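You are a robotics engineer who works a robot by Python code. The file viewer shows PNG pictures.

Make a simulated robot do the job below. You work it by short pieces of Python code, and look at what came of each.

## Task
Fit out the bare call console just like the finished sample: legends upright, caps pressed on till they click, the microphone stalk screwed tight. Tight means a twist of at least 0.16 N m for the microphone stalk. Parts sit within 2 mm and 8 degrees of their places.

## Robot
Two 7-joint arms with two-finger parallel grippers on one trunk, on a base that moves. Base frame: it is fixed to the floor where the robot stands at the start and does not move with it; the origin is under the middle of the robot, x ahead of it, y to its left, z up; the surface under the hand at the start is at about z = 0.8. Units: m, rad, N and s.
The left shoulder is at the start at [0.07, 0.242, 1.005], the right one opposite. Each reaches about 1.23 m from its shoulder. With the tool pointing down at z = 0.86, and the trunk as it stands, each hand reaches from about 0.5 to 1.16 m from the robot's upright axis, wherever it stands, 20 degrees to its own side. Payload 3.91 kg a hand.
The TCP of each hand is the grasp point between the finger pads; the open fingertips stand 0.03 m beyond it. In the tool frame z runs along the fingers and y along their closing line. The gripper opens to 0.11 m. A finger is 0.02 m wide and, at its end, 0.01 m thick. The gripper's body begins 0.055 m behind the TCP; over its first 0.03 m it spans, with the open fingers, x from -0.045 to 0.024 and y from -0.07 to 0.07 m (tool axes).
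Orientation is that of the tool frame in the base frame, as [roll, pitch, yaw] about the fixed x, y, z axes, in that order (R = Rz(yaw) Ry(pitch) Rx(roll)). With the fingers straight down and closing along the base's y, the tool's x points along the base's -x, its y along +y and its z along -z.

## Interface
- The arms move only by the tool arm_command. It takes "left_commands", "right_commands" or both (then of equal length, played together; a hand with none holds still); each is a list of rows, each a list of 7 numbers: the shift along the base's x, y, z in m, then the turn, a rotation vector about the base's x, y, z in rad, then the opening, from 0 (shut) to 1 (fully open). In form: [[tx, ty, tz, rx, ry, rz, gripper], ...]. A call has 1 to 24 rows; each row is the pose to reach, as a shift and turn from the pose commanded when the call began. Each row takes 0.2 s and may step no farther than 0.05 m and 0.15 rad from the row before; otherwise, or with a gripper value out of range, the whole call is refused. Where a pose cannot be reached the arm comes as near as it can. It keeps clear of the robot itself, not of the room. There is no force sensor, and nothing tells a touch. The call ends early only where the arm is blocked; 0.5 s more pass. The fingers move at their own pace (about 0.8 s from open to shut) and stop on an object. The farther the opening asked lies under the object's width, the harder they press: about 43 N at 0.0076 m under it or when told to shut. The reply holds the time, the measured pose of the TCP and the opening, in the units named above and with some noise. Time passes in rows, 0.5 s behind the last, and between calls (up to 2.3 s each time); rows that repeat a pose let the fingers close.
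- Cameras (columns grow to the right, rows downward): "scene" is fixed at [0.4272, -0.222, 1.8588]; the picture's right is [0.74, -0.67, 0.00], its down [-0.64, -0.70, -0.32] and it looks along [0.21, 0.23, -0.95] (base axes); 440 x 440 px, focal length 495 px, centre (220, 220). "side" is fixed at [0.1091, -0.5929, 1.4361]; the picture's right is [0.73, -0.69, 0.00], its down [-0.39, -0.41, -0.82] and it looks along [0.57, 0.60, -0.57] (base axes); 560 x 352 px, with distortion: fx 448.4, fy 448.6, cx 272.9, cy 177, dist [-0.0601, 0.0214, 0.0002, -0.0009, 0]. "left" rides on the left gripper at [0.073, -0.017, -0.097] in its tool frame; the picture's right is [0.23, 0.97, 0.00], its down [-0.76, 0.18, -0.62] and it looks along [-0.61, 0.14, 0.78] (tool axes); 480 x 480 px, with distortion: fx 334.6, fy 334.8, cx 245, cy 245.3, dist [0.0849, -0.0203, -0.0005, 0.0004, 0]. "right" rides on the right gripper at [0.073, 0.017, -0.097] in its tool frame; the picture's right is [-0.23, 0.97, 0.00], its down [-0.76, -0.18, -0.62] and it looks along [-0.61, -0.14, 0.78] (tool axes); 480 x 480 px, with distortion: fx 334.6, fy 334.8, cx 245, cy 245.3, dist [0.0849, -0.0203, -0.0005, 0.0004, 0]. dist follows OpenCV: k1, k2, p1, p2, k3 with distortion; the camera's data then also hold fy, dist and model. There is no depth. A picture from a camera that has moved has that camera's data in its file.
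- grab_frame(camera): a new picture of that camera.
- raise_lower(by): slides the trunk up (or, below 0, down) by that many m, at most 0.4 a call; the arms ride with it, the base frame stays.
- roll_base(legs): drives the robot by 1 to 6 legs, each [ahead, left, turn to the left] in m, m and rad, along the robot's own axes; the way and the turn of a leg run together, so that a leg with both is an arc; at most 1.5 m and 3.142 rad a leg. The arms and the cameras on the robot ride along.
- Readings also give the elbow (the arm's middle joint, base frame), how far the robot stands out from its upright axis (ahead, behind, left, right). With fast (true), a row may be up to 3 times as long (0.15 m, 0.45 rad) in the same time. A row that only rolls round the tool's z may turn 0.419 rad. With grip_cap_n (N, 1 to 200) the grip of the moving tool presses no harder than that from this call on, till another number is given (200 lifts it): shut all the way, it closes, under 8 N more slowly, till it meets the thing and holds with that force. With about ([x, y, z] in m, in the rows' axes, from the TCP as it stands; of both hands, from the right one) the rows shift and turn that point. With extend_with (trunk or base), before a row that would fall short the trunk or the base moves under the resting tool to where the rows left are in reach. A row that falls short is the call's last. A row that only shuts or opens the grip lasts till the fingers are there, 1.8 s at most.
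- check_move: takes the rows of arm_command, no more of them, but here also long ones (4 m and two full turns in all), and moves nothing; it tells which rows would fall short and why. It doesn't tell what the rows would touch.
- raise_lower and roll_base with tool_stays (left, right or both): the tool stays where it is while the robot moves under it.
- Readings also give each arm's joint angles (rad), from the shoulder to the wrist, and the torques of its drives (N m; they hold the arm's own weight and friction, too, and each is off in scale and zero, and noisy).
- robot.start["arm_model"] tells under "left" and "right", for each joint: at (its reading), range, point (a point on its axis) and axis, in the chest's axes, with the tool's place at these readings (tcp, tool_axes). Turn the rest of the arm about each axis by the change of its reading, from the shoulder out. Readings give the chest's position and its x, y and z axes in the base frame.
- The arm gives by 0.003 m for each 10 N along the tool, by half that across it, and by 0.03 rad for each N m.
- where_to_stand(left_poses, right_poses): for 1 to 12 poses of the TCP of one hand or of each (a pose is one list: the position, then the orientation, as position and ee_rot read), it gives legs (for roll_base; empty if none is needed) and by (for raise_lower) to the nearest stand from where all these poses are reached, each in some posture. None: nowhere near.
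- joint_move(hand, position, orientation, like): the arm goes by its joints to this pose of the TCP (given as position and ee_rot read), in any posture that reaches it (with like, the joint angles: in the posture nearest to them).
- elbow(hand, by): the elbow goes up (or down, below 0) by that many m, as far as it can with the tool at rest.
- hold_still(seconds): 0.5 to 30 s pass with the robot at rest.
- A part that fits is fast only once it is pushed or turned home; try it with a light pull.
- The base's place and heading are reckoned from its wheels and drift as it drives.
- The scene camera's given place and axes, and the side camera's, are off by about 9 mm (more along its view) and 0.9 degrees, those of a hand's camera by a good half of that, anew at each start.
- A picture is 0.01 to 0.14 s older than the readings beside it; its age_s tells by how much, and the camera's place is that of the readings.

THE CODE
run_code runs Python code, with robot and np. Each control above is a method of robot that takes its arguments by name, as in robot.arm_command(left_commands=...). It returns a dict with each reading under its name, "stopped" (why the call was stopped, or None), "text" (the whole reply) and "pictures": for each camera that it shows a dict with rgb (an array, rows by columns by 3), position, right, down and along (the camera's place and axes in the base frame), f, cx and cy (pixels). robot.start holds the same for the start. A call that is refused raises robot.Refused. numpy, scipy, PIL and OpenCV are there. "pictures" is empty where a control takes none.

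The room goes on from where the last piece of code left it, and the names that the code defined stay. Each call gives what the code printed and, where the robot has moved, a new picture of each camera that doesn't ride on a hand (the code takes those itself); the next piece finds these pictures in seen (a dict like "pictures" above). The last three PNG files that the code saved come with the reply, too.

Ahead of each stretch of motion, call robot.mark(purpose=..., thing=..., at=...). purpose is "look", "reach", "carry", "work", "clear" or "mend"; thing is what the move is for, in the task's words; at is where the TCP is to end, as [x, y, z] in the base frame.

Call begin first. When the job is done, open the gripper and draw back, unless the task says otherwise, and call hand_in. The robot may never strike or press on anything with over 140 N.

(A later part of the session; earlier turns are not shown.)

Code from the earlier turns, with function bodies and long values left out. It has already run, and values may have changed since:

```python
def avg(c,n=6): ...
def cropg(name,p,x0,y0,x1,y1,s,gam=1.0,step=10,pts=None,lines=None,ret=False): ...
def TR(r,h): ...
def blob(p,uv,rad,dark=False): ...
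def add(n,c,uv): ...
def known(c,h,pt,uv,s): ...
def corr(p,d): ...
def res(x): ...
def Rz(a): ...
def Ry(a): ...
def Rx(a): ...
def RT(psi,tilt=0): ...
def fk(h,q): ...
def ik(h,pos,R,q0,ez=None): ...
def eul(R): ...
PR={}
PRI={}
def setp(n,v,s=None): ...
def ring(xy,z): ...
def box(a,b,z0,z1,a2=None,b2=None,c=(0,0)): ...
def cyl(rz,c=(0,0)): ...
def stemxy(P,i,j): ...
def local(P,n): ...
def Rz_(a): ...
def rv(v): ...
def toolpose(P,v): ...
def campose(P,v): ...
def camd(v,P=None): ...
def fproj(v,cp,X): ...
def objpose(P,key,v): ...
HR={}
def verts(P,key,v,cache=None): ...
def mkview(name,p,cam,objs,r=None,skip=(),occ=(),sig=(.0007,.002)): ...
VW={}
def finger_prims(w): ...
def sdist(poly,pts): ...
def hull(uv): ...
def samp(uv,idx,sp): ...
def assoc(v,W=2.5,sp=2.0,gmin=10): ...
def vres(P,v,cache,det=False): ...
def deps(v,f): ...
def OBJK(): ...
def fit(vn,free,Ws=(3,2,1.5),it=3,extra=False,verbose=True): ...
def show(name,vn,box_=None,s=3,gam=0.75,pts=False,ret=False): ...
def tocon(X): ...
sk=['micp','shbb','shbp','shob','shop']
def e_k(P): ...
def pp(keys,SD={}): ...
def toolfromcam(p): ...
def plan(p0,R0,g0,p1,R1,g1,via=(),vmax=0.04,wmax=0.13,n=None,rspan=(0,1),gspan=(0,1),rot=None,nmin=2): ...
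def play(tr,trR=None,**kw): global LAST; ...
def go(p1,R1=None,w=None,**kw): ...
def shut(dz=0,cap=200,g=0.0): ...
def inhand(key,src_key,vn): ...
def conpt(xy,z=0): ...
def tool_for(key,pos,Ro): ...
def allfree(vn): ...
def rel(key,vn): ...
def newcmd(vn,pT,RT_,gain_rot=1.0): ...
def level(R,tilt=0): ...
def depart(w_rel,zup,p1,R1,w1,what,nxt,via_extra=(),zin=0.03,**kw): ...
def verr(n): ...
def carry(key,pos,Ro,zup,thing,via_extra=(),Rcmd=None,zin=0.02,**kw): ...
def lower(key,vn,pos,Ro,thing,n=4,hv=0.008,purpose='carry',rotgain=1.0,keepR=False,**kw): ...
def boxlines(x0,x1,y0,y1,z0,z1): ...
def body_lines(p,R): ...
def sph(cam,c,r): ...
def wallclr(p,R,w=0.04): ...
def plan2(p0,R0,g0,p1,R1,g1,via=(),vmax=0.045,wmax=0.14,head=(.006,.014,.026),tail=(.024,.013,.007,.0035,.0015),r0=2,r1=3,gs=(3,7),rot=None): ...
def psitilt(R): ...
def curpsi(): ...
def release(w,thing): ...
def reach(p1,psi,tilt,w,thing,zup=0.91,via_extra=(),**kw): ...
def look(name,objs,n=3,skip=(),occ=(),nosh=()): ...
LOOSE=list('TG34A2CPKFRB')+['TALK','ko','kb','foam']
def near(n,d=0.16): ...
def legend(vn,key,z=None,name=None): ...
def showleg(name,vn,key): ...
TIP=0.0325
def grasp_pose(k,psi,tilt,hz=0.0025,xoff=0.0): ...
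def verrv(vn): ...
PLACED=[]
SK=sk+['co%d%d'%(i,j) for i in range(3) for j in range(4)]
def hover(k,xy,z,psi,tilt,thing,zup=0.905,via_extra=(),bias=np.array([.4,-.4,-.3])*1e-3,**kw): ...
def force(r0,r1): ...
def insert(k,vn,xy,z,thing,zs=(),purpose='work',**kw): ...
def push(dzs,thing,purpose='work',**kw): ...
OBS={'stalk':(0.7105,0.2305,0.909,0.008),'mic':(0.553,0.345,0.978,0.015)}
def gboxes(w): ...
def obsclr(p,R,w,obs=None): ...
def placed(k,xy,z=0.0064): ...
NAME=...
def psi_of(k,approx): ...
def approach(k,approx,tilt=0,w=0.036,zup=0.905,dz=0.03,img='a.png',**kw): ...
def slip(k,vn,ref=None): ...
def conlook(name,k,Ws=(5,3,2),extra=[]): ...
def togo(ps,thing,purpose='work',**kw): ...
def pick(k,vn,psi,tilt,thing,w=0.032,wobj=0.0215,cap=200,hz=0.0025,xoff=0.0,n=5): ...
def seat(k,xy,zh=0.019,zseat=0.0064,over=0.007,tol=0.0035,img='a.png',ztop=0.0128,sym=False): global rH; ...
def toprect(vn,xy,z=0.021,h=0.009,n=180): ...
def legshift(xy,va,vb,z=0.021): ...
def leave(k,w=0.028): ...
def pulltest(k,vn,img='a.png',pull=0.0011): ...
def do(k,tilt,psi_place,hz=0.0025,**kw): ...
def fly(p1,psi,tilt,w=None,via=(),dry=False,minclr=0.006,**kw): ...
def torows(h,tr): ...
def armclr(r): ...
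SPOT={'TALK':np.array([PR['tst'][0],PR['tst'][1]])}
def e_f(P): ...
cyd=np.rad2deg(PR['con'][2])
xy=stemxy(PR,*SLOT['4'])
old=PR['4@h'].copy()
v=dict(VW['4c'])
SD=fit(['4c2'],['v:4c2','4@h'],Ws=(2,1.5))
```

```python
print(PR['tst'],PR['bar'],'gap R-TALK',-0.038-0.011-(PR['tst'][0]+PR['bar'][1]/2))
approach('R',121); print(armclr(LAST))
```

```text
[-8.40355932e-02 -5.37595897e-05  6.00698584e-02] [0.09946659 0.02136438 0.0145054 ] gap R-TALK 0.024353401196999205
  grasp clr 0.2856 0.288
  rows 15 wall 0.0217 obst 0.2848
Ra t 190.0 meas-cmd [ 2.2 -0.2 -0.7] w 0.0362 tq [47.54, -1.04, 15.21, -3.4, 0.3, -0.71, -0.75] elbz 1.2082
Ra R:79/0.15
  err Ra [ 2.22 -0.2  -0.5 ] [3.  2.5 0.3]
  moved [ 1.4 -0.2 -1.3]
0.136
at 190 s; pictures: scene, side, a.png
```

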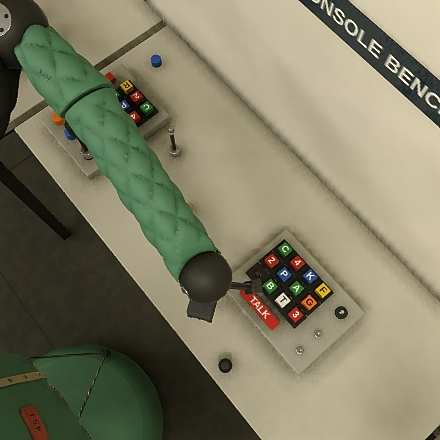

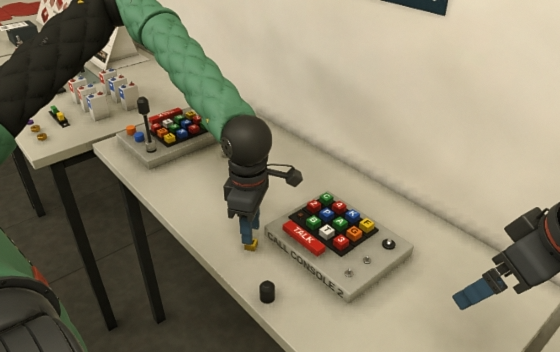

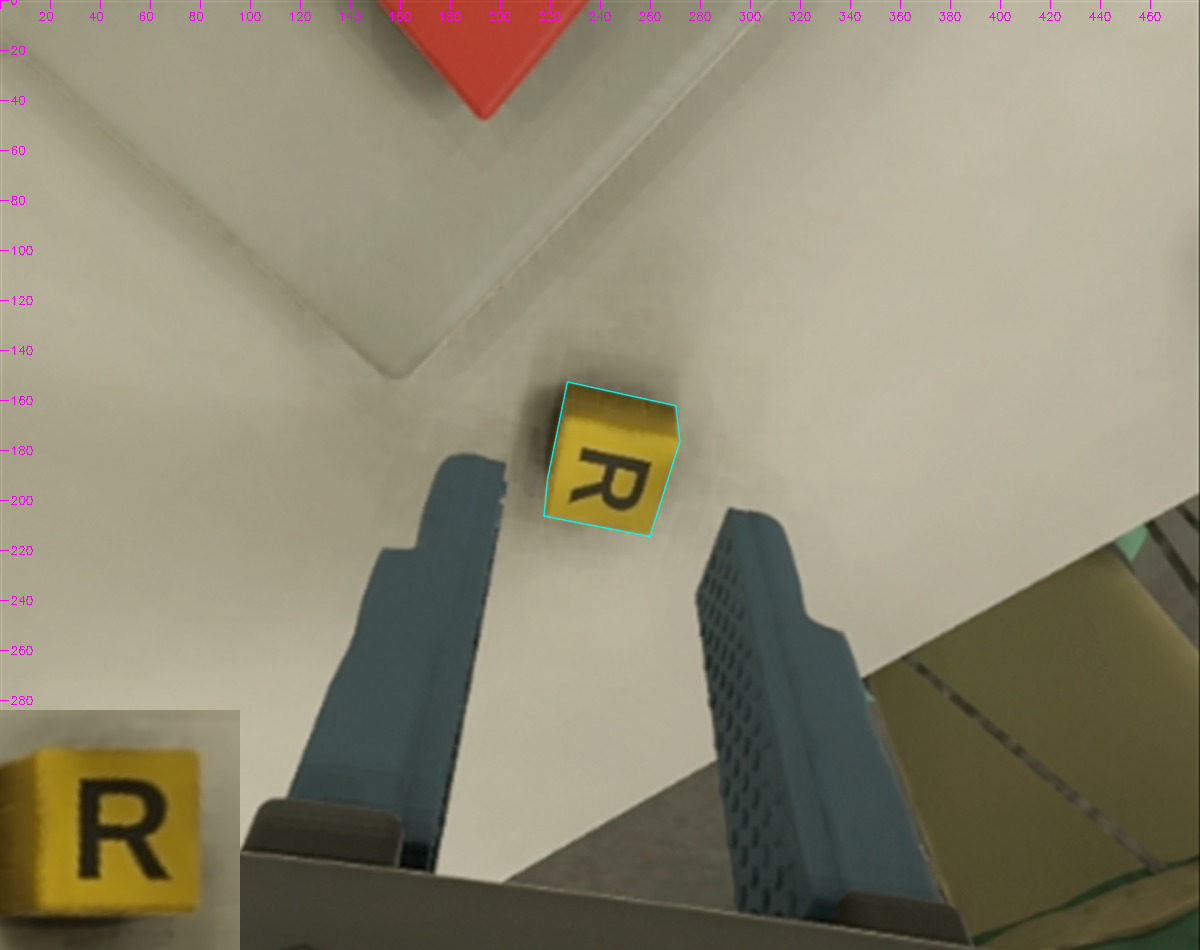

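```python
do('R',0,cyd+270,wmax=0.19,fast=True)
```

```text
Rb t 191.8 meas-cmd [ 0.9 -0.2  0.6] w 0.0209 tq [48.09, -1.19, 14.75, -2.65, 0.2, -0.67, -0.63] elbz 1.1937
Ra R:78/0.15
Rb R@g:34/0.11
  err Rb [ 0.94 -0.28  0.56] [0.8 1.9 2.4]
R@h [-1.4  -0.29 35.72] [[-0.006, 1.0, -0.002], [1.0, 0.006, 0.001], [0.001, -0.002, -1.0]]
  legend after turn -0.21
  rows 20 wall 0.2026 obst 0.2419
Rc t 196.1 meas-cmd [ 0.1 -0.8 -0.9] w 0.0208 tq [49.32, 2.54, 13.2, -7.15, 0.19, -0.64, -0.75] elbz 1.3207
Rc C@c:64/0.32 K@c:8/0.60 2@c:37/0.34 T@c:33/0.40 G@c:9/0.08 3@c:2/0.91 B@c:16/0.20 A@c:5/0.28 TALK@c:100/0.52 4@c:32/0.25 s1@c:33/0.08 s2@c:55/0.11 s3@c:47/0.20
  err Rc [ 0.85 -0.84 -1.06] [-0.4  1.  -0.5]
rel R@h Rc [-37.58  56.6   18.24] [ 0.07  0.12 -0.38]
  slip px [0.2 0. ] 0.94
  F [ 1.6 -3.  14. ]
Rd t 197.6 meas-cmd [ 0.6 -0.4  5.8] w 0.0208 tq [41.33, 0.18, 6.78, -2.35, 0.35, 0.09, -0.63] elbz 1.3138
Rd C@c:73/0.42 K@c:9/0.34 2@c:55/0.59 T@c:36/0.31 G@c:1/0.30 B@c:27/0.37 A@c:4/0.31 TALK@c:97/0.56 4@c:46/0.32 s1@c:35/0.11 s2@c:52/0.10 s3@c:44/0.18
  err Rd [ 0.76 -1.2   5.19] [-3.2 -3.4 -1. ]
rel R@h Rd [-37.93  56.58   5.65] [-0.07 -0.14 -0.41]
  slip px [0.2 0. ] 0.94
rel R@h Rd [-37.93  56.58   5.65] [-0.07 -0.14 -0.41]
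  F [ 0.7 -1.8 -3.1]
Re t 198.4 meas-cmd [-0.1 -0.6 -0.9] w 0.0208 tq [51.48, 3.6, 13.05, -7.57, 0.48, -0.31, -0.75] elbz 1.3158
Re C@c:71/0.44 K@c:11/0.40 2@c:47/0.58 T@c:36/0.28 G@c:1/0.13 B@c:23/0.28 A@c:4/0.25 TALK@c:95/0.60 4@c:39/0.28 s1@c:35/0.09 s2@c:51/0.11 s3@c:44/0.21
  err Re [ 0.39 -0.81 -1.64] [ 0.8 -2.1 -1.4]
rel R@h Re [-37.93  56.64   5.63] [ 0.15 -0.05 -0.43]
  slip px [0.2 0. ] 0.94
R HOLDS
at 198 s; pictures: scene, side, a.png
```

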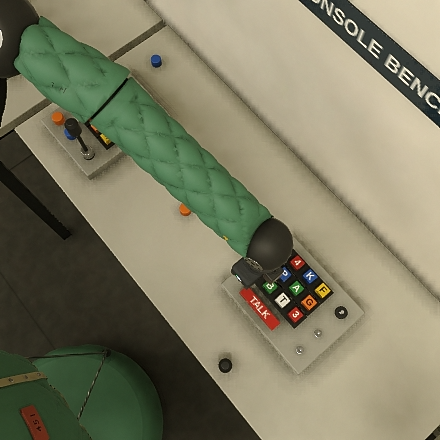

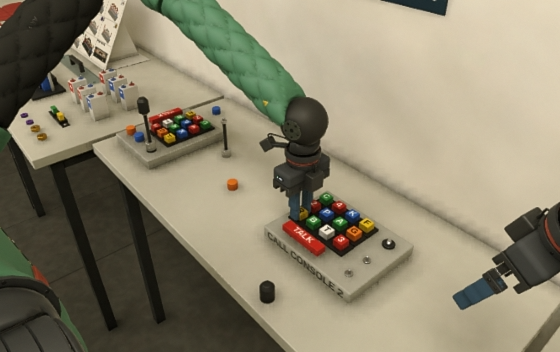

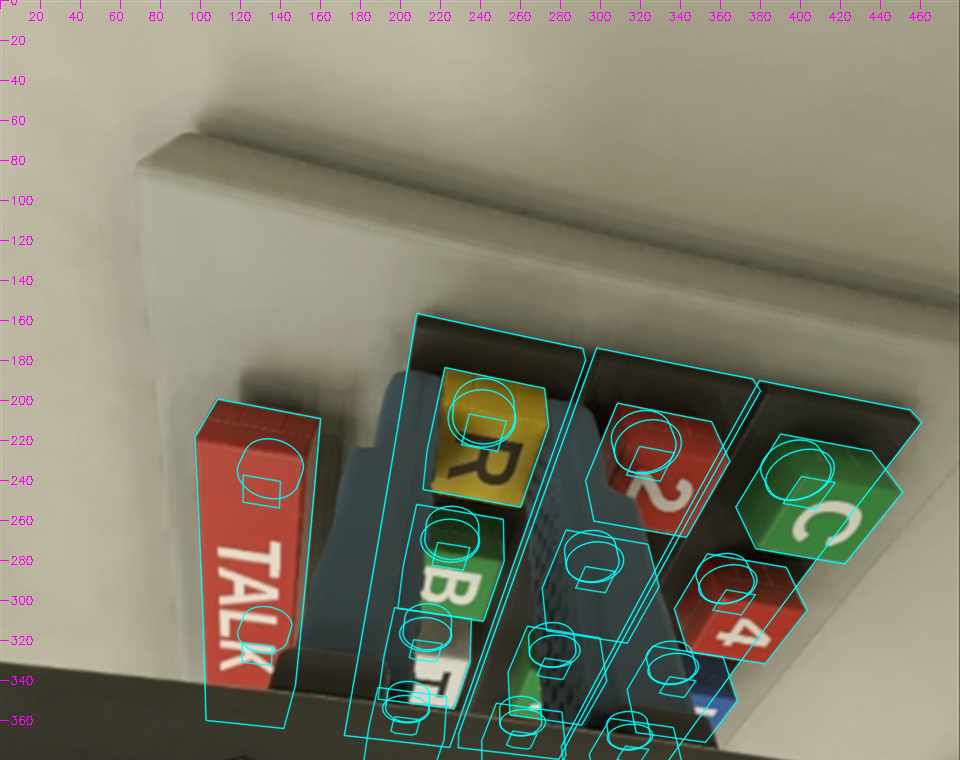

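```python
leave('R')
print(sk,SK,PR['shd'],PR['micd'],PR['mic'],PR['shb'],PR['sho'],PR['knob'],PR['stalkd'],PR['foamd'])
# which views show the shafts?
for n,v in VW.items():
    if v['cam']!='left' or 'con' not in v['objs']: continue
    cp=campose(PR,v); o=[]
    for k in('mic','shb','sho'):
        X=conpt(PR[k],0.008); Xc=(X-cp[0])@cp[1]; q=fproj(v,cp,X[None])[0]
        if Xc[2]>0.02 and np.abs(Xc[:2]/Xc[2]).max()<0.8 and 15<q[0]<465 and 15<q[1]<315+q[0]*0.131: o.append('%s(%d,%d,%d)'%(k,q[0],q[1],Xc[2]*1e3))
    if o: print(n,o)
```

```text
Rz t 199.3 meas-cmd [-0.   0.9  0.9] w 0.0278 tq [49.3, 1.53, 13.62, -7.18, 0.32, -0.61, -0.78] elbz 1.317
Rz C@c:73/0.41 2@c:46/0.64 T@c:52/0.28 G@c:2/0.23 B@c:27/0.43 A@c:5/0.14 TALK@c:87/0.53 4@c:40/0.24 s1@c:35/0.10 s2@c:51/0.12 s3@c:55/0.22
  err Rz [-0.13 -0.2  -0.03] [ 0.9 -2.3 -1.8]
  legend shift mm Re Rz [-0.1 -0.3] 0.97
['micp', 'shbb', 'shbp', 'shob', 'shop'] ['micp', 'shbb', 'shbp', 'shob', 'shop', 'co00', 'co01', 'co02', 'co03', 'co10', 'co11', 'co12', 'co13', 'co20', 'co21', 'co22', 'co23'] [0.007 0.002 0.003 0.012] [0.01287181 0.00501649 0.004      0.012     ] [ 0.03899557 -0.11405433] [-0.0277834 -0.1146597] [-0.07697131 -0.11403746] [0.01291161 0.01870694 0.00096927] [0.012 0.018 0.004 0.007 0.094 0.102 0.003 0.109] [0.01375241 0.03560847 0.00651386 0.0091899 ]
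Tc ['mic(49,263,196)', 'shb(17,165,148)']
Td ['mic(40,281,186)']
Te ['mic(40,281,186)']
Tz ['mic(47,280,189)']
Gc ['mic(118,227,173)', 'shb(107,98,126)']
Gd ['mic(111,245,166)', 'shb(95,117,118)']
Ge ['mic(112,245,166)', 'shb(97,116,118)']
Gz ['mic(110,245,167)', 'shb(95,117,119)']
3c ['mic(130,246,212)', 'shb(117,174,156)', 'sho(101,74,115)']
3d ['mic(124,263,204)', 'shb(108,194,148)', 'sho(86,94,106)']
3e ['mic(125,263,204)', 'shb(109,192,147)', 'sho(88,92,106)']
3z ['mic(124,264,204)', 'shb(107,194,148)', 'sho(86,95,107)']
Bc ['mic(302,289,284)', 'shb(225,277,275)', 'sho(164,267,267)']
Bd ['mic(303,306,274)', 'shb(222,294,266)', 'sho(159,284,258)']
Be ['mic(303,306,273)', 'shb(223,294,264)', 'sho(159,284,257)']
Bz ['mic(301,307,275)', 'shb(221,295,267)', 'sho(158,285,260)']
Fc ['mic(273,61,121)', 'shb(444,100,130)']
Fd ['mic(277,70,112)', 'shb(463,111,121)']
Fe ['mic(277,68,111)', 'shb(462,110,120)']
Fz ['mic(274,71,113)', 'shb(458,112,122)']
Pc ['sho(416,334,224)']
Pd ['sho(424,354,213)']
Pe ['sho(425,352,212)']
Pz ['sho(423,353,213)']
4c ['shb(417,272,232)', 'sho(376,290,277)']
4d ['shb(423,290,224)', 'sho(379,305,268)']
4e ['shb(423,290,223)', 'sho(379,306,268)']
4z ['shb(423,288,223)', 'sho(379,304,267)']
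at 199 s; pictures: scene, side
```

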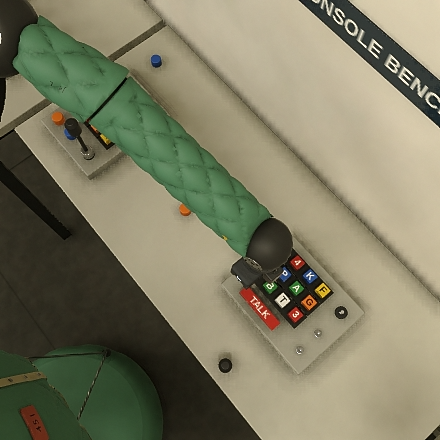

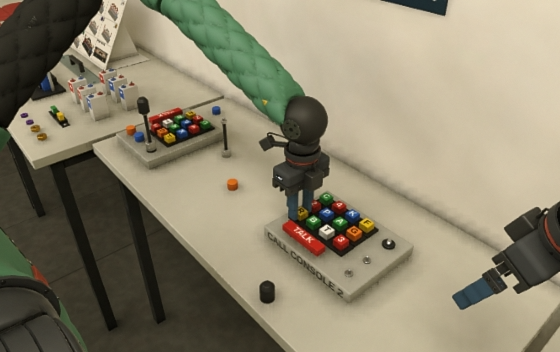

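```python
from PIL import Image
def tile(items,name='a.png',half=28,s=7,cols=4,ov=True):
    ims=[]
    for vn,X in items:
        v=VW[vn]; q=fproj(v,campose(PR,v),np.array(X)[None])[0].round().astype(int)
        x0=int(np.clip(q[0]-half,0,v['rgb'].shape[1]-2*half)); y0=int(np.clip(q[1]-half,0,v['rgb'].shape[0]-2*half))
        b=(x0,y0,x0+2*half,y0+2*half)
        im=show(None,vn,b,s=s,ret=True) if ov else cropg(None,v,*b,s,0.75,20,ret=True)
        ims.append(np.array(im))
    while len(ims)%cols: ims.append(np.zeros_like(ims[0]))
    Image.fromarray(np.vstack([np.hstack(ims[i:i+cols]) for i in range(0,len(ims),cols)])).save(name)
its=[('3e',conpt(PR['sho'],.006)),('3e',conpt(PR['shb'],.006)),('Ge',conpt(PR['shb'],.006)),('Fe',conpt(PR['shb'],.006)),('4c',conpt(PR['shb'],.006)),('4c',conpt(PR['sho'],.006)),('Fe',conpt(PR['mic'],.006)),('Ge',conpt(PR['mic'],.006))]
tile(its,'a.png',half=40,s=5,ov=False); tile(its,'b.png',half=40,s=5)
```

```text
at 199 s; pictures: a.png, b.png
```

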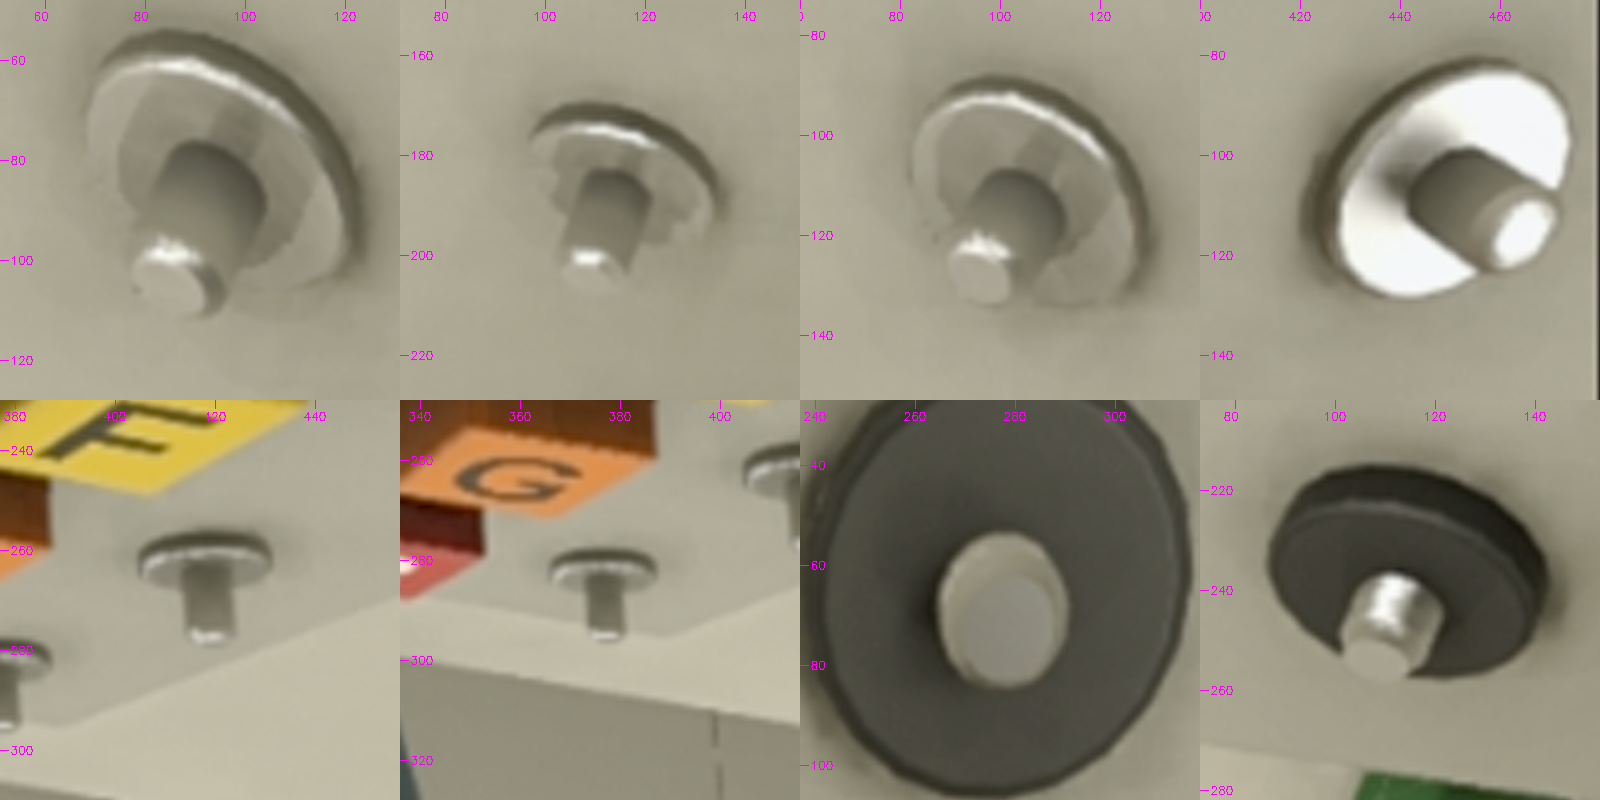

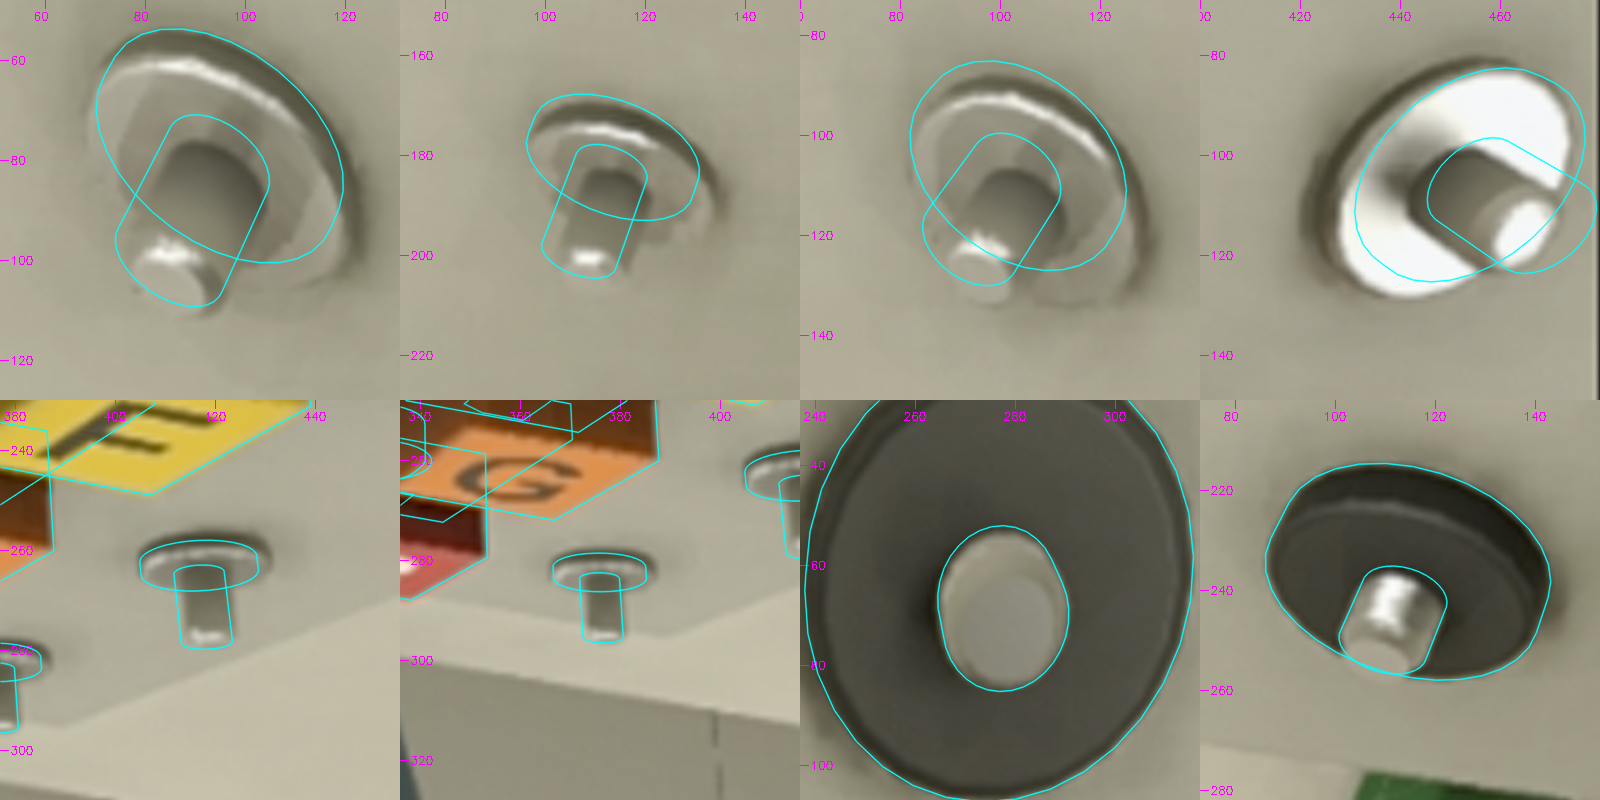

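```python
src=open('fitlib.py').read()
src=src.replace("cyl([(m[2],m[1]),(m[2],m[3])],P[k])","cyl([(m[2],m[1]),(m[2],m[3]-.0008),(m[2]-.0008,m[3])],P[k])").replace("cyl([(m[2],m[1]),(m[2],m[3])],P['mic'])","cyl([(m[2],m[1]),(m[2],m[3]-.0008),(m[2]-.0008,m[3])],P['mic'])")
open('fitlib.py','w').write(src); exec(src)
allp=[a[0] for a in local(PR,'con')]
def subview(n,keep,suffix='s'):
    v=dict(VW[n]); v['name']=n+'_'+suffix; v['objs']=['con']; v['skip']=set(allp)-set(keep); v['occ']=[q for q in VW[n]['objs']+VW[n]['occ'] if q!='con']; VW[v['name']]=v
    setp('v:'+v['name'],PR['v:'+n],[.0002]*3+[.001]*3); return v['name']
vs=[subview(n,['micp','shbb','shbp','shob','shop']) for n in['Tc','Gc','Ge','3c','3e','Fc','Fe','4c','4e','Bc','Be']]
setp('shb',[-.0266,-.1150],[.002,.002]); setp('sho',[-.0764,-.1145],[.002,.002]); setp('shd',[.0078,.0025,.0028,.013],[.001,.001,.001,.002]); setp('micd',[PR['micd'][0],PR['micd'][1],.0039,.0135],[1e-5,1e-5,.001,.002])
SD=fit(vs,['shb','sho','shd','micd'],Ws=(3,2,1.5))
for k in SD: print(k,(PR[k]*1e3).round(2),(SD[k]*1e3).round(2))
tile(its,'b.png',half=40,s=5)
```

```text
Tc_s con:103/0.71
Gc_s con:96/0.83
Ge_s con:89/0.77
3c_s con:140/0.64
3e_s con:158/0.65
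Fc_s con:130/0.84
Fe_s con:137/0.88
4c_s con:81/0.60
4e_s con:83/0.62
Bc_s con:16/0.53
Be_s con:8/0.52
shb [ -25.97 -114.01] [0.04 0.03]
sho [ -76.05 -113.97] [0.05 0.04]
shd [ 7.8   2.49  2.93 10.85] [0.03 0.07 0.03 0.1 ]
micd [12.87  5.02  3.91 12.65] [0.01 0.01 0.04 0.22]
at 199 s; pictures: b.png
```

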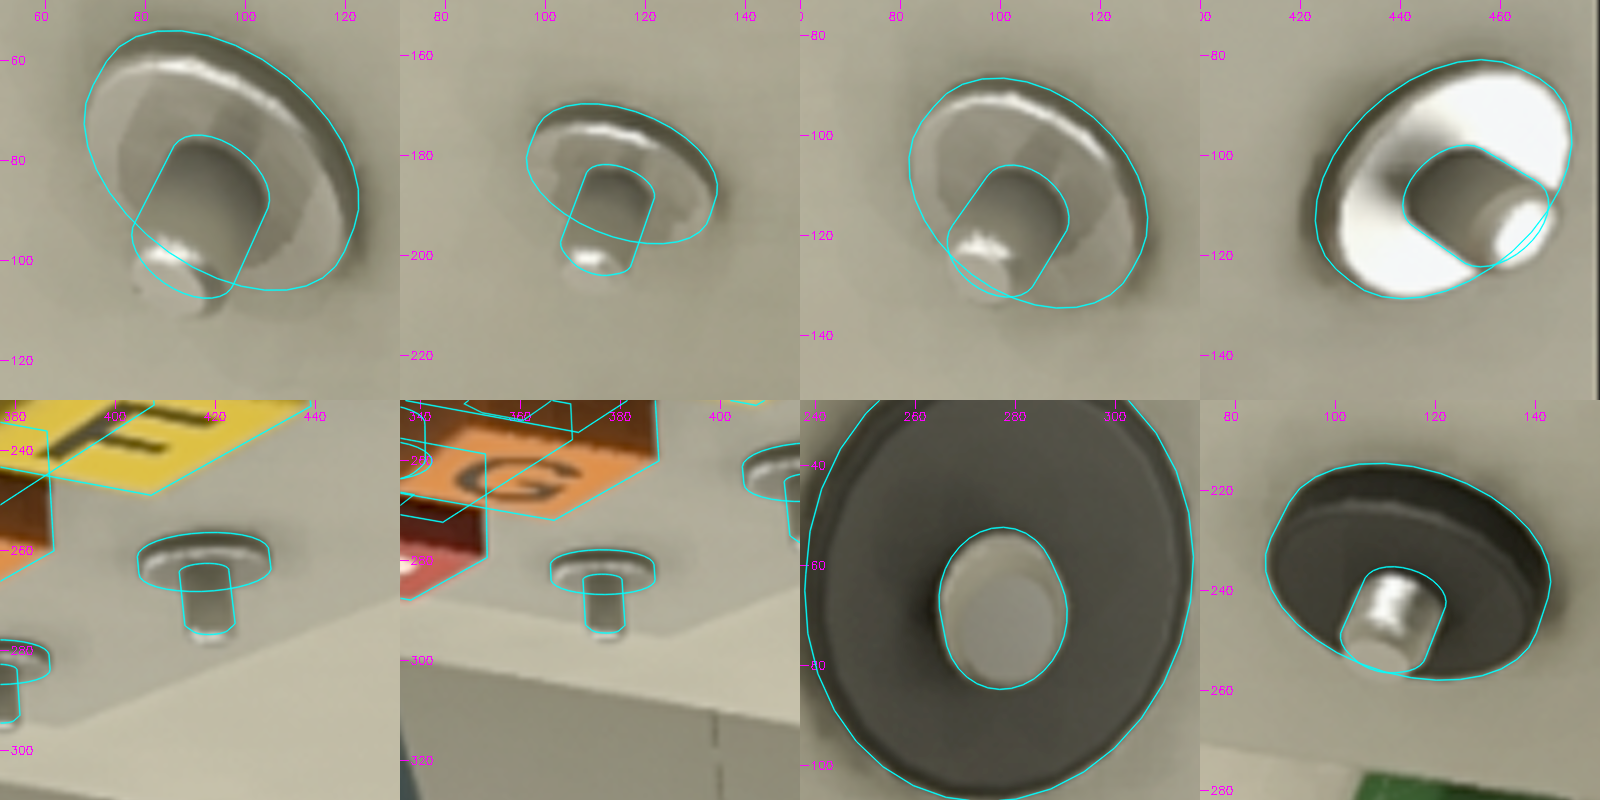

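```python
setp('shb',[-.026,-.114],[1e-4]*2); setp('sho',[-.076,-.114],[1e-4]*2); setp('mic',[.039,-.114],[1e-4]*2)
PR['shd'][:]=[.0079,.0025,.00295,.0125]; PR['micd'][2:]=[.00395,.0135]
SK[:]=[q for q in SK if q not in('shbb','shob')]
SPOT['ko']=PR['sho'].copy(); SPOT['kb']=PR['shb'].copy()
print(NAME,PR['ko'],PR['kb'])
NAME['ko']=NAME.get('ko','orange knob'); NAME['kb']=NAME.get('kb','blue knob')
def approach2(k,psi,tilt=0,w=0.040,zup=0.905,dz=0.032,img='a.png',**kw):
    pT,R=grasp_pose(k,psi,tilt); print('  grasp clr',round(wallclr(pT,R),4),round(obsclr(pT,R,w),4))
    reach(pT+[0,0,dz],psi,tilt,w,NAME[k],zup=zup,**kw); old=PR[k].copy(); setp(k,old,[.005,.005])
    v=look(k+'a',[k]+near(k)); SD=fit([k+'a'],['v:'+k+'a',k],Ws=(7,4,2)); verr(k+'a'); print('  moved',((PR[k]-old)*1e3).round(1),'arm',armclr(LAST))
    show(img,k+'a')
approach2('ko',cyd+270)
```

```text
{'C': 'green C cap', 'K': 'blue K cap', '2': 'red 2 cap', 'T': 'white T cap', 'G': 'orange G cap', '3': 'red 3 cap', 'B': 'green B cap', 'F': 'yellow F cap', 'P': 'blue P cap', 'A': 'green A cap', 'R': 'yellow R cap', '4': 'red 4 cap', 'TALK': 'red TALK bar', 'ko': 'orange knob', 'kb': 'blue knob', 'foam': 'black microphone head', 'stalk': 'microphone stalk'} [0.62931572 0.10485728] [0.84079691 0.44619484]
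  grasp clr 0.223 0.0672
  rows 12 wall 0.2026 obst 0.077
koa t 202.1 meas-cmd [0.  0.1 0.7] w 0.04 tq [45.31, -8.69, 12.47, -5.83, 0.31, -0.77, -0.71] elbz 1.307
koa ko:88/0.14
  err koa [0.03 0.13 1.19] [ 0.3 -2.9 -3.2]
  moved [ 0.1 -0. ] arm 0.127
at 202 s; pictures: scene, side, a.png
```

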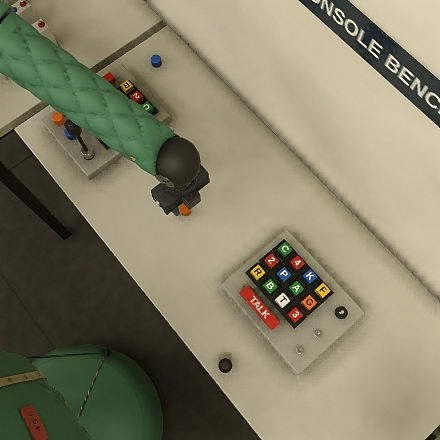

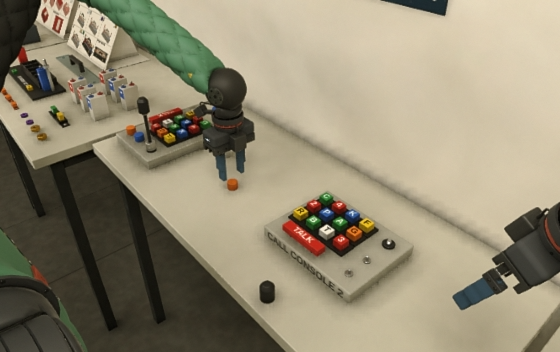

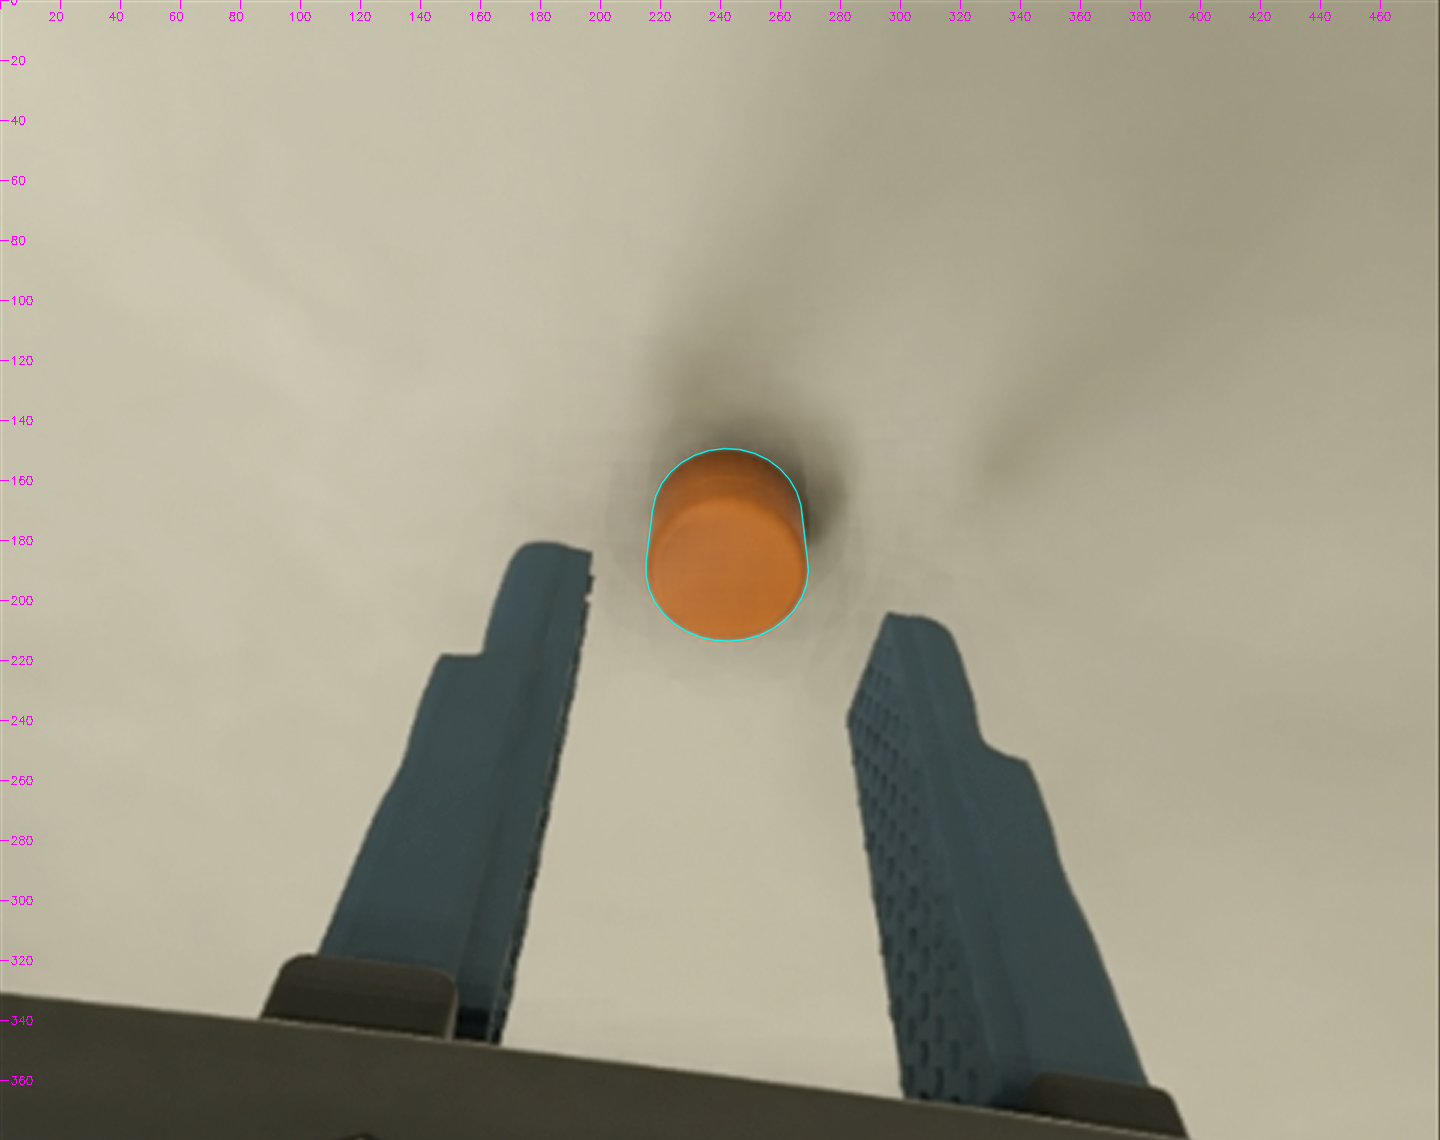

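```python
def slipk(k,vn):
    v=dict(VW[vn]); v['name']='tmp'; v['objs']=[k+'@h']; v['occ']=[]; VW['tmp']=v; setp('v:tmp',PR['v:'+vn])
    old=PR[k+'@h'].copy(); pri=PRI[k+'@h']; setp(k+'@h',old,[.002,.002,1e-6,1e-5,1e-5,1e-5]); fit(['tmp'],[k+'@h'],Ws=(3,2),verbose=False)
    d=(PR[k+'@h']-old)[:2]; PR[k+'@h']=old; PRI[k+'@h']=pri; del VW['tmp']; print('  slip mm',(d*1e3).round(2)); return np.linalg.norm(d)*1e3*2.2
_slip_cap=slip
def slip(k,vn,ref=None): return slipk(k,vn) if k in('ko','kb','foam','stalk') else _slip_cap(k,vn,ref)
k='ko'; pick(k,'koa',cyd+270,0,NAME[k],w=0.036,wobj=0.0258)
xy=SPOT[k]; hover(k,xy,0.019,cyd+270,0,NAME[k])
rH=LAST; v=conlook(k+'c',k); e,a=rel(k+'@h',k+'c'); slip(k,k+'c'); show('a.png',k+'c')
```

```text
kob t 203.8 meas-cmd [ 0.5  0.2 -0.2] w 0.0244 tq [45.4, -8.66, 12.84, -4.65, 0.22, -0.63, -0.62] elbz 1.2928
koa ko:89/0.17
kob ko@g:41/0.31
  err kob [0.44 0.19 0.22] [ 3.5 -0.1 -2. ]
ko@h [ 2.000e-01 -3.000e-02  3.487e+01] [[0.06, 0.998, 0.003], [0.998, -0.06, -0.0], [0.0, 0.003, -1.0]]
  rows 16 wall 0.223 obst 0.0675
koc t 207.3 meas-cmd [ 0.8  0.3 -0.9] w 0.0244 tq [48.22, 10.96, 12.67, -8.36, 0.32, -0.47, -0.67] elbz 1.3101
koc con:106/0.29 G@c:58/0.18 3@c:117/0.45 TALK@c:52/0.48 s2@c:95/0.44 s3@c:41/0.80
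  err koc [ 0.6  -0.02 -0.78] [ 0.7 -1.2 -4.9]
rel ko@h koc [ -75.79 -113.59   18.52] [-0.16 -0.06  3.17]
  slip mm [ 0.08 -0.01]
at 207 s; pictures: scene, side, a.png
```

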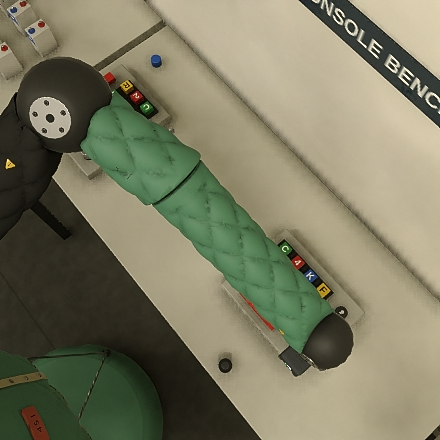

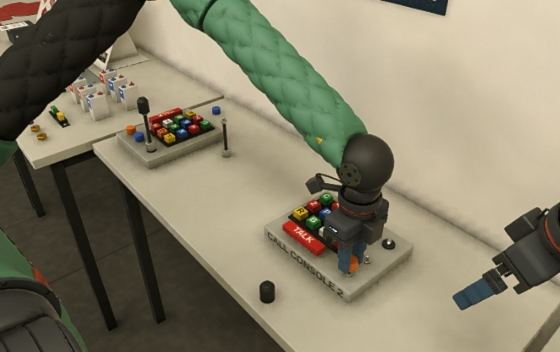

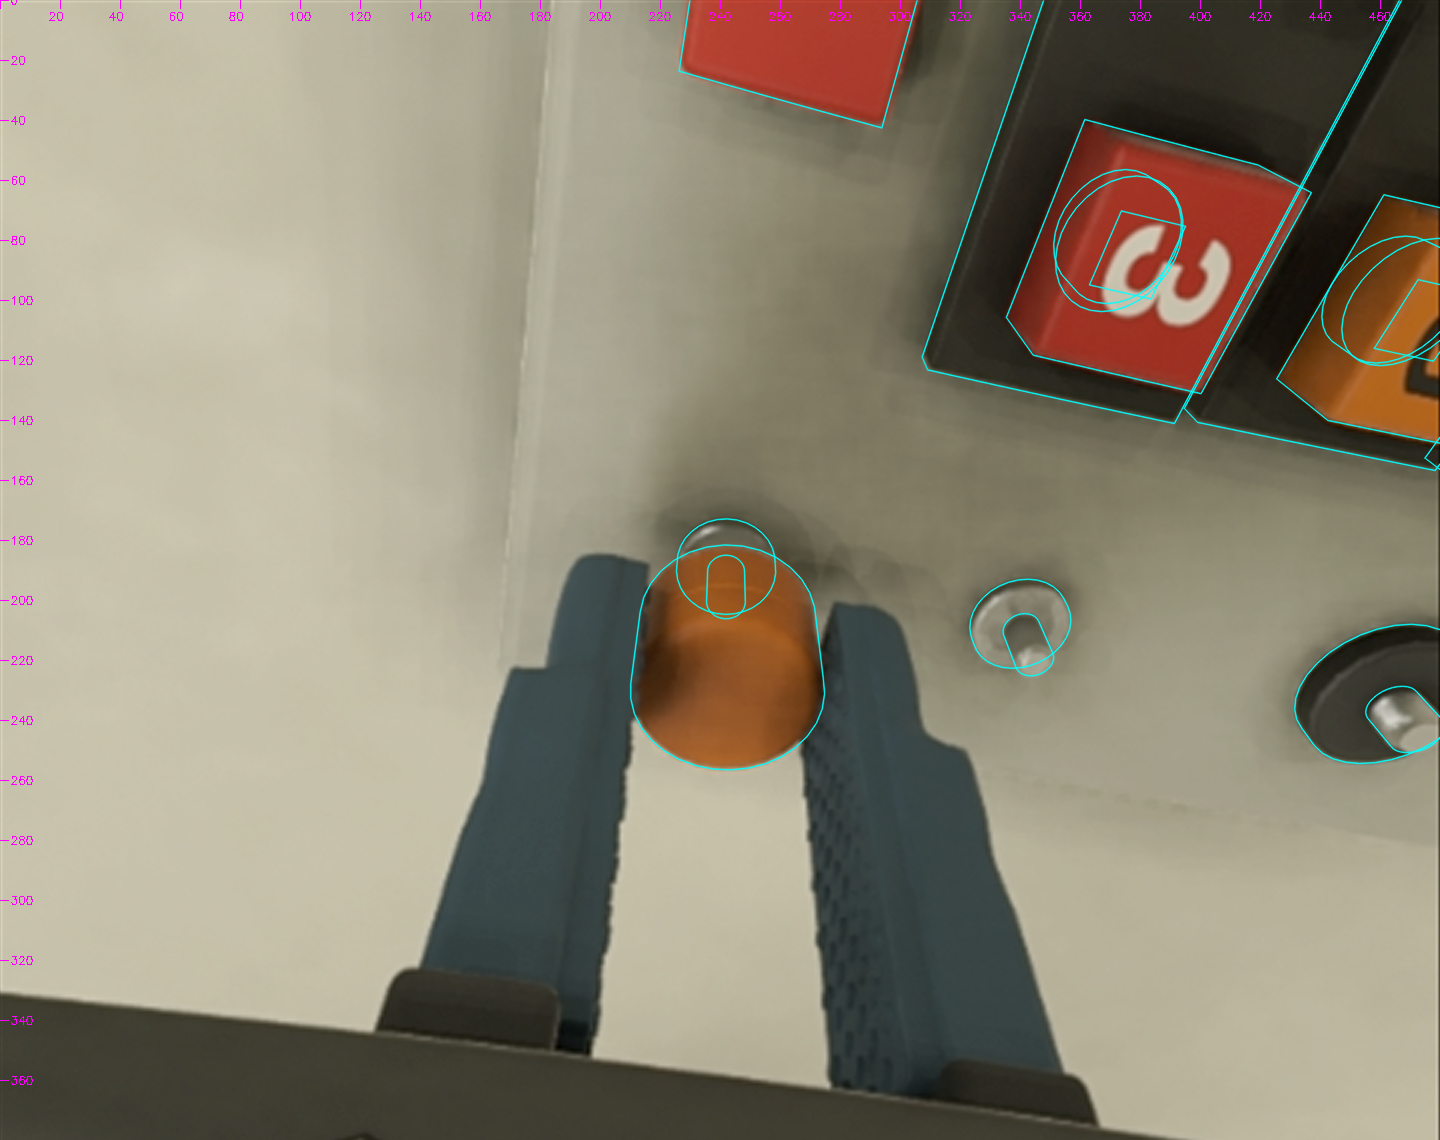

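```python
zseat=0.0025; ztop=0.0125; over=0.0075
r=insert(k,k+'c',xy,zseat-over,NAME[k],zs=(ztop+.002,ztop-.002,0.006,zseat,zseat-over/2)); F=force(rH,r)
v=conlook(k+'d',k,Ws=(7,4,2)); e,a=rel(k+'@h',k+'d'); slip(k,k+'d'); show('a.png',k+'d',s=2)
im=avg('right')['rgb'][100:340,130:400][::-1,::-1]; Image.fromarray(np.ascontiguousarray(im).astype(np.uint8)).resize((1080,960),Image.BICUBIC).save('b.png')
```

```text
F [-1.9  3.9 24.7]
kod t 208.7 meas-cmd [1.  0.9 8.4] w 0.0244 tq [36.19, 3.02, 4.43, -3.31, 0.11, -1.41, -0.73] elbz 1.306
kod con:82/0.37 G@c:40/0.21 3@c:126/0.46 TALK@c:62/0.48 s2@c:108/0.40 s3@c:32/0.89
  err kod [0.56 0.64 8.01] [ 0.7 -0.8 -4.6]
rel ko@h kod [ -76.09 -113.34    3.78] [-0.16 -0.04  3.19]
  slip mm [0.12 0.01]
at 209 s; pictures: scene, side, a.png, b.png
```

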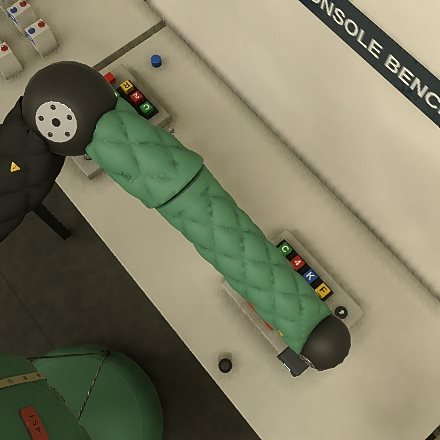

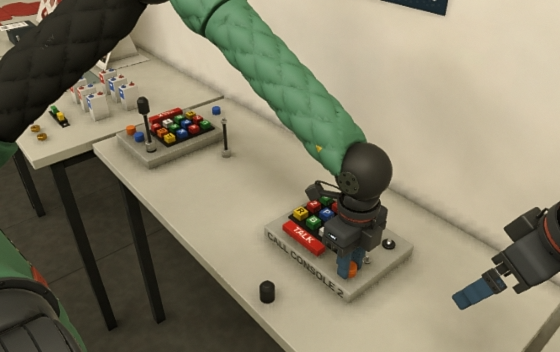

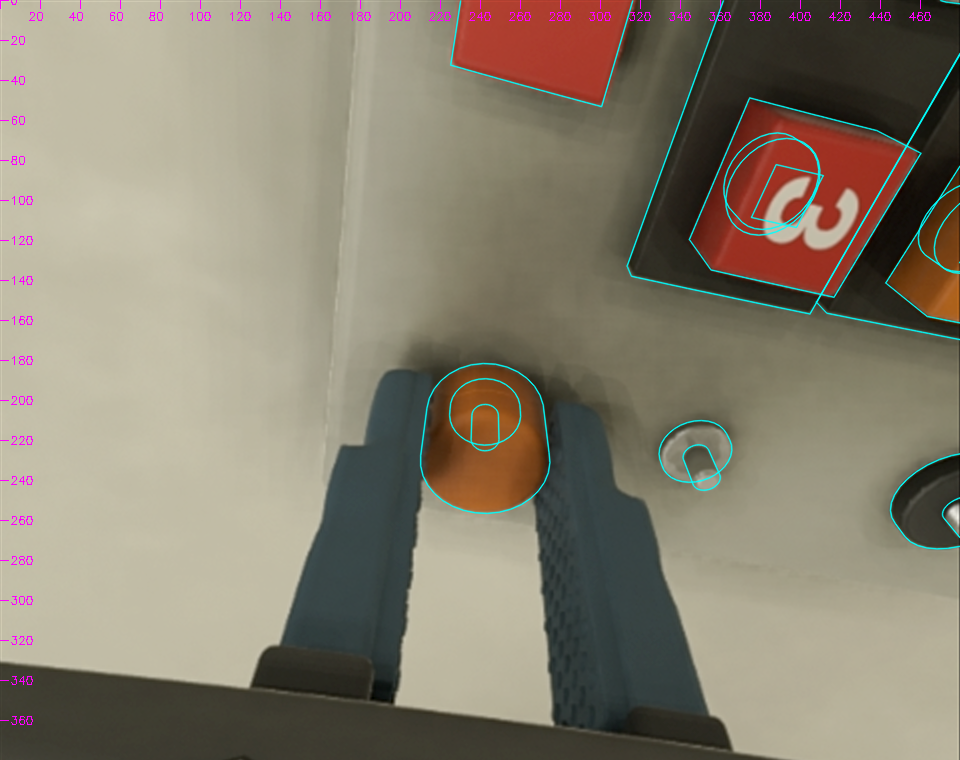

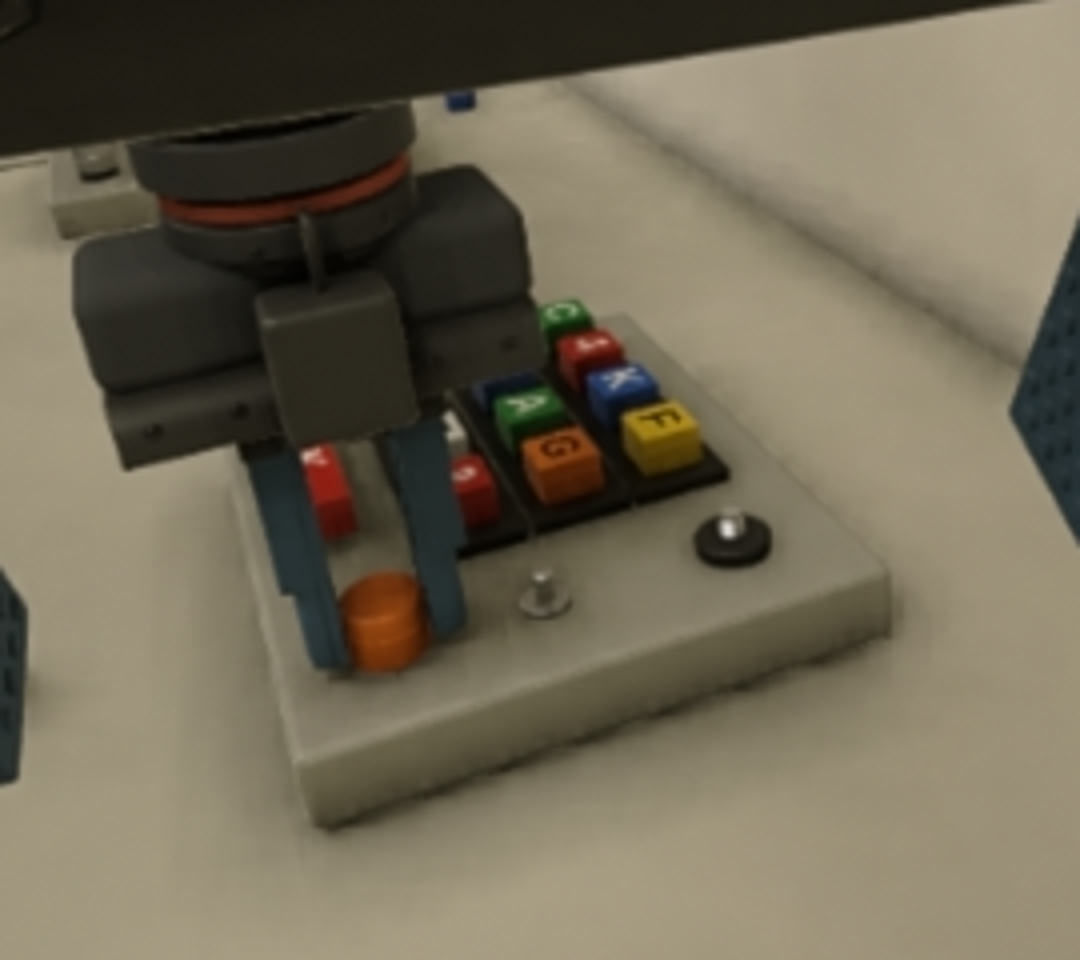

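```python
pulltest(k,k+'d')
```

```text
rel ko@h kod [ -76.09 -113.34    3.78] [-0.16 -0.04  3.19]
  F [-1.9  1.5 -2.2]
koe t 209.5 meas-cmd [ 0.3  1.3 -1.6] w 0.0244 tq [49.88, 12.75, 13.29, -9.9, 0.05, -1.0, -0.61] elbz 1.3054
koe con:81/0.39 G@c:35/0.18 3@c:121/0.44 TALK@c:60/0.44 s2@c:107/0.41 s3@c:32/0.91
  err koe [ 0.15  0.17 -1.46] [ 2.2  1.3 -5.5]
rel ko@h koe [ -76.11 -113.31    3.81] [-0.07  0.08  3.14]
  slip mm [0.13 0.  ]
ko HOLDS
at 210 s; pictures: scene, side, a.png
```

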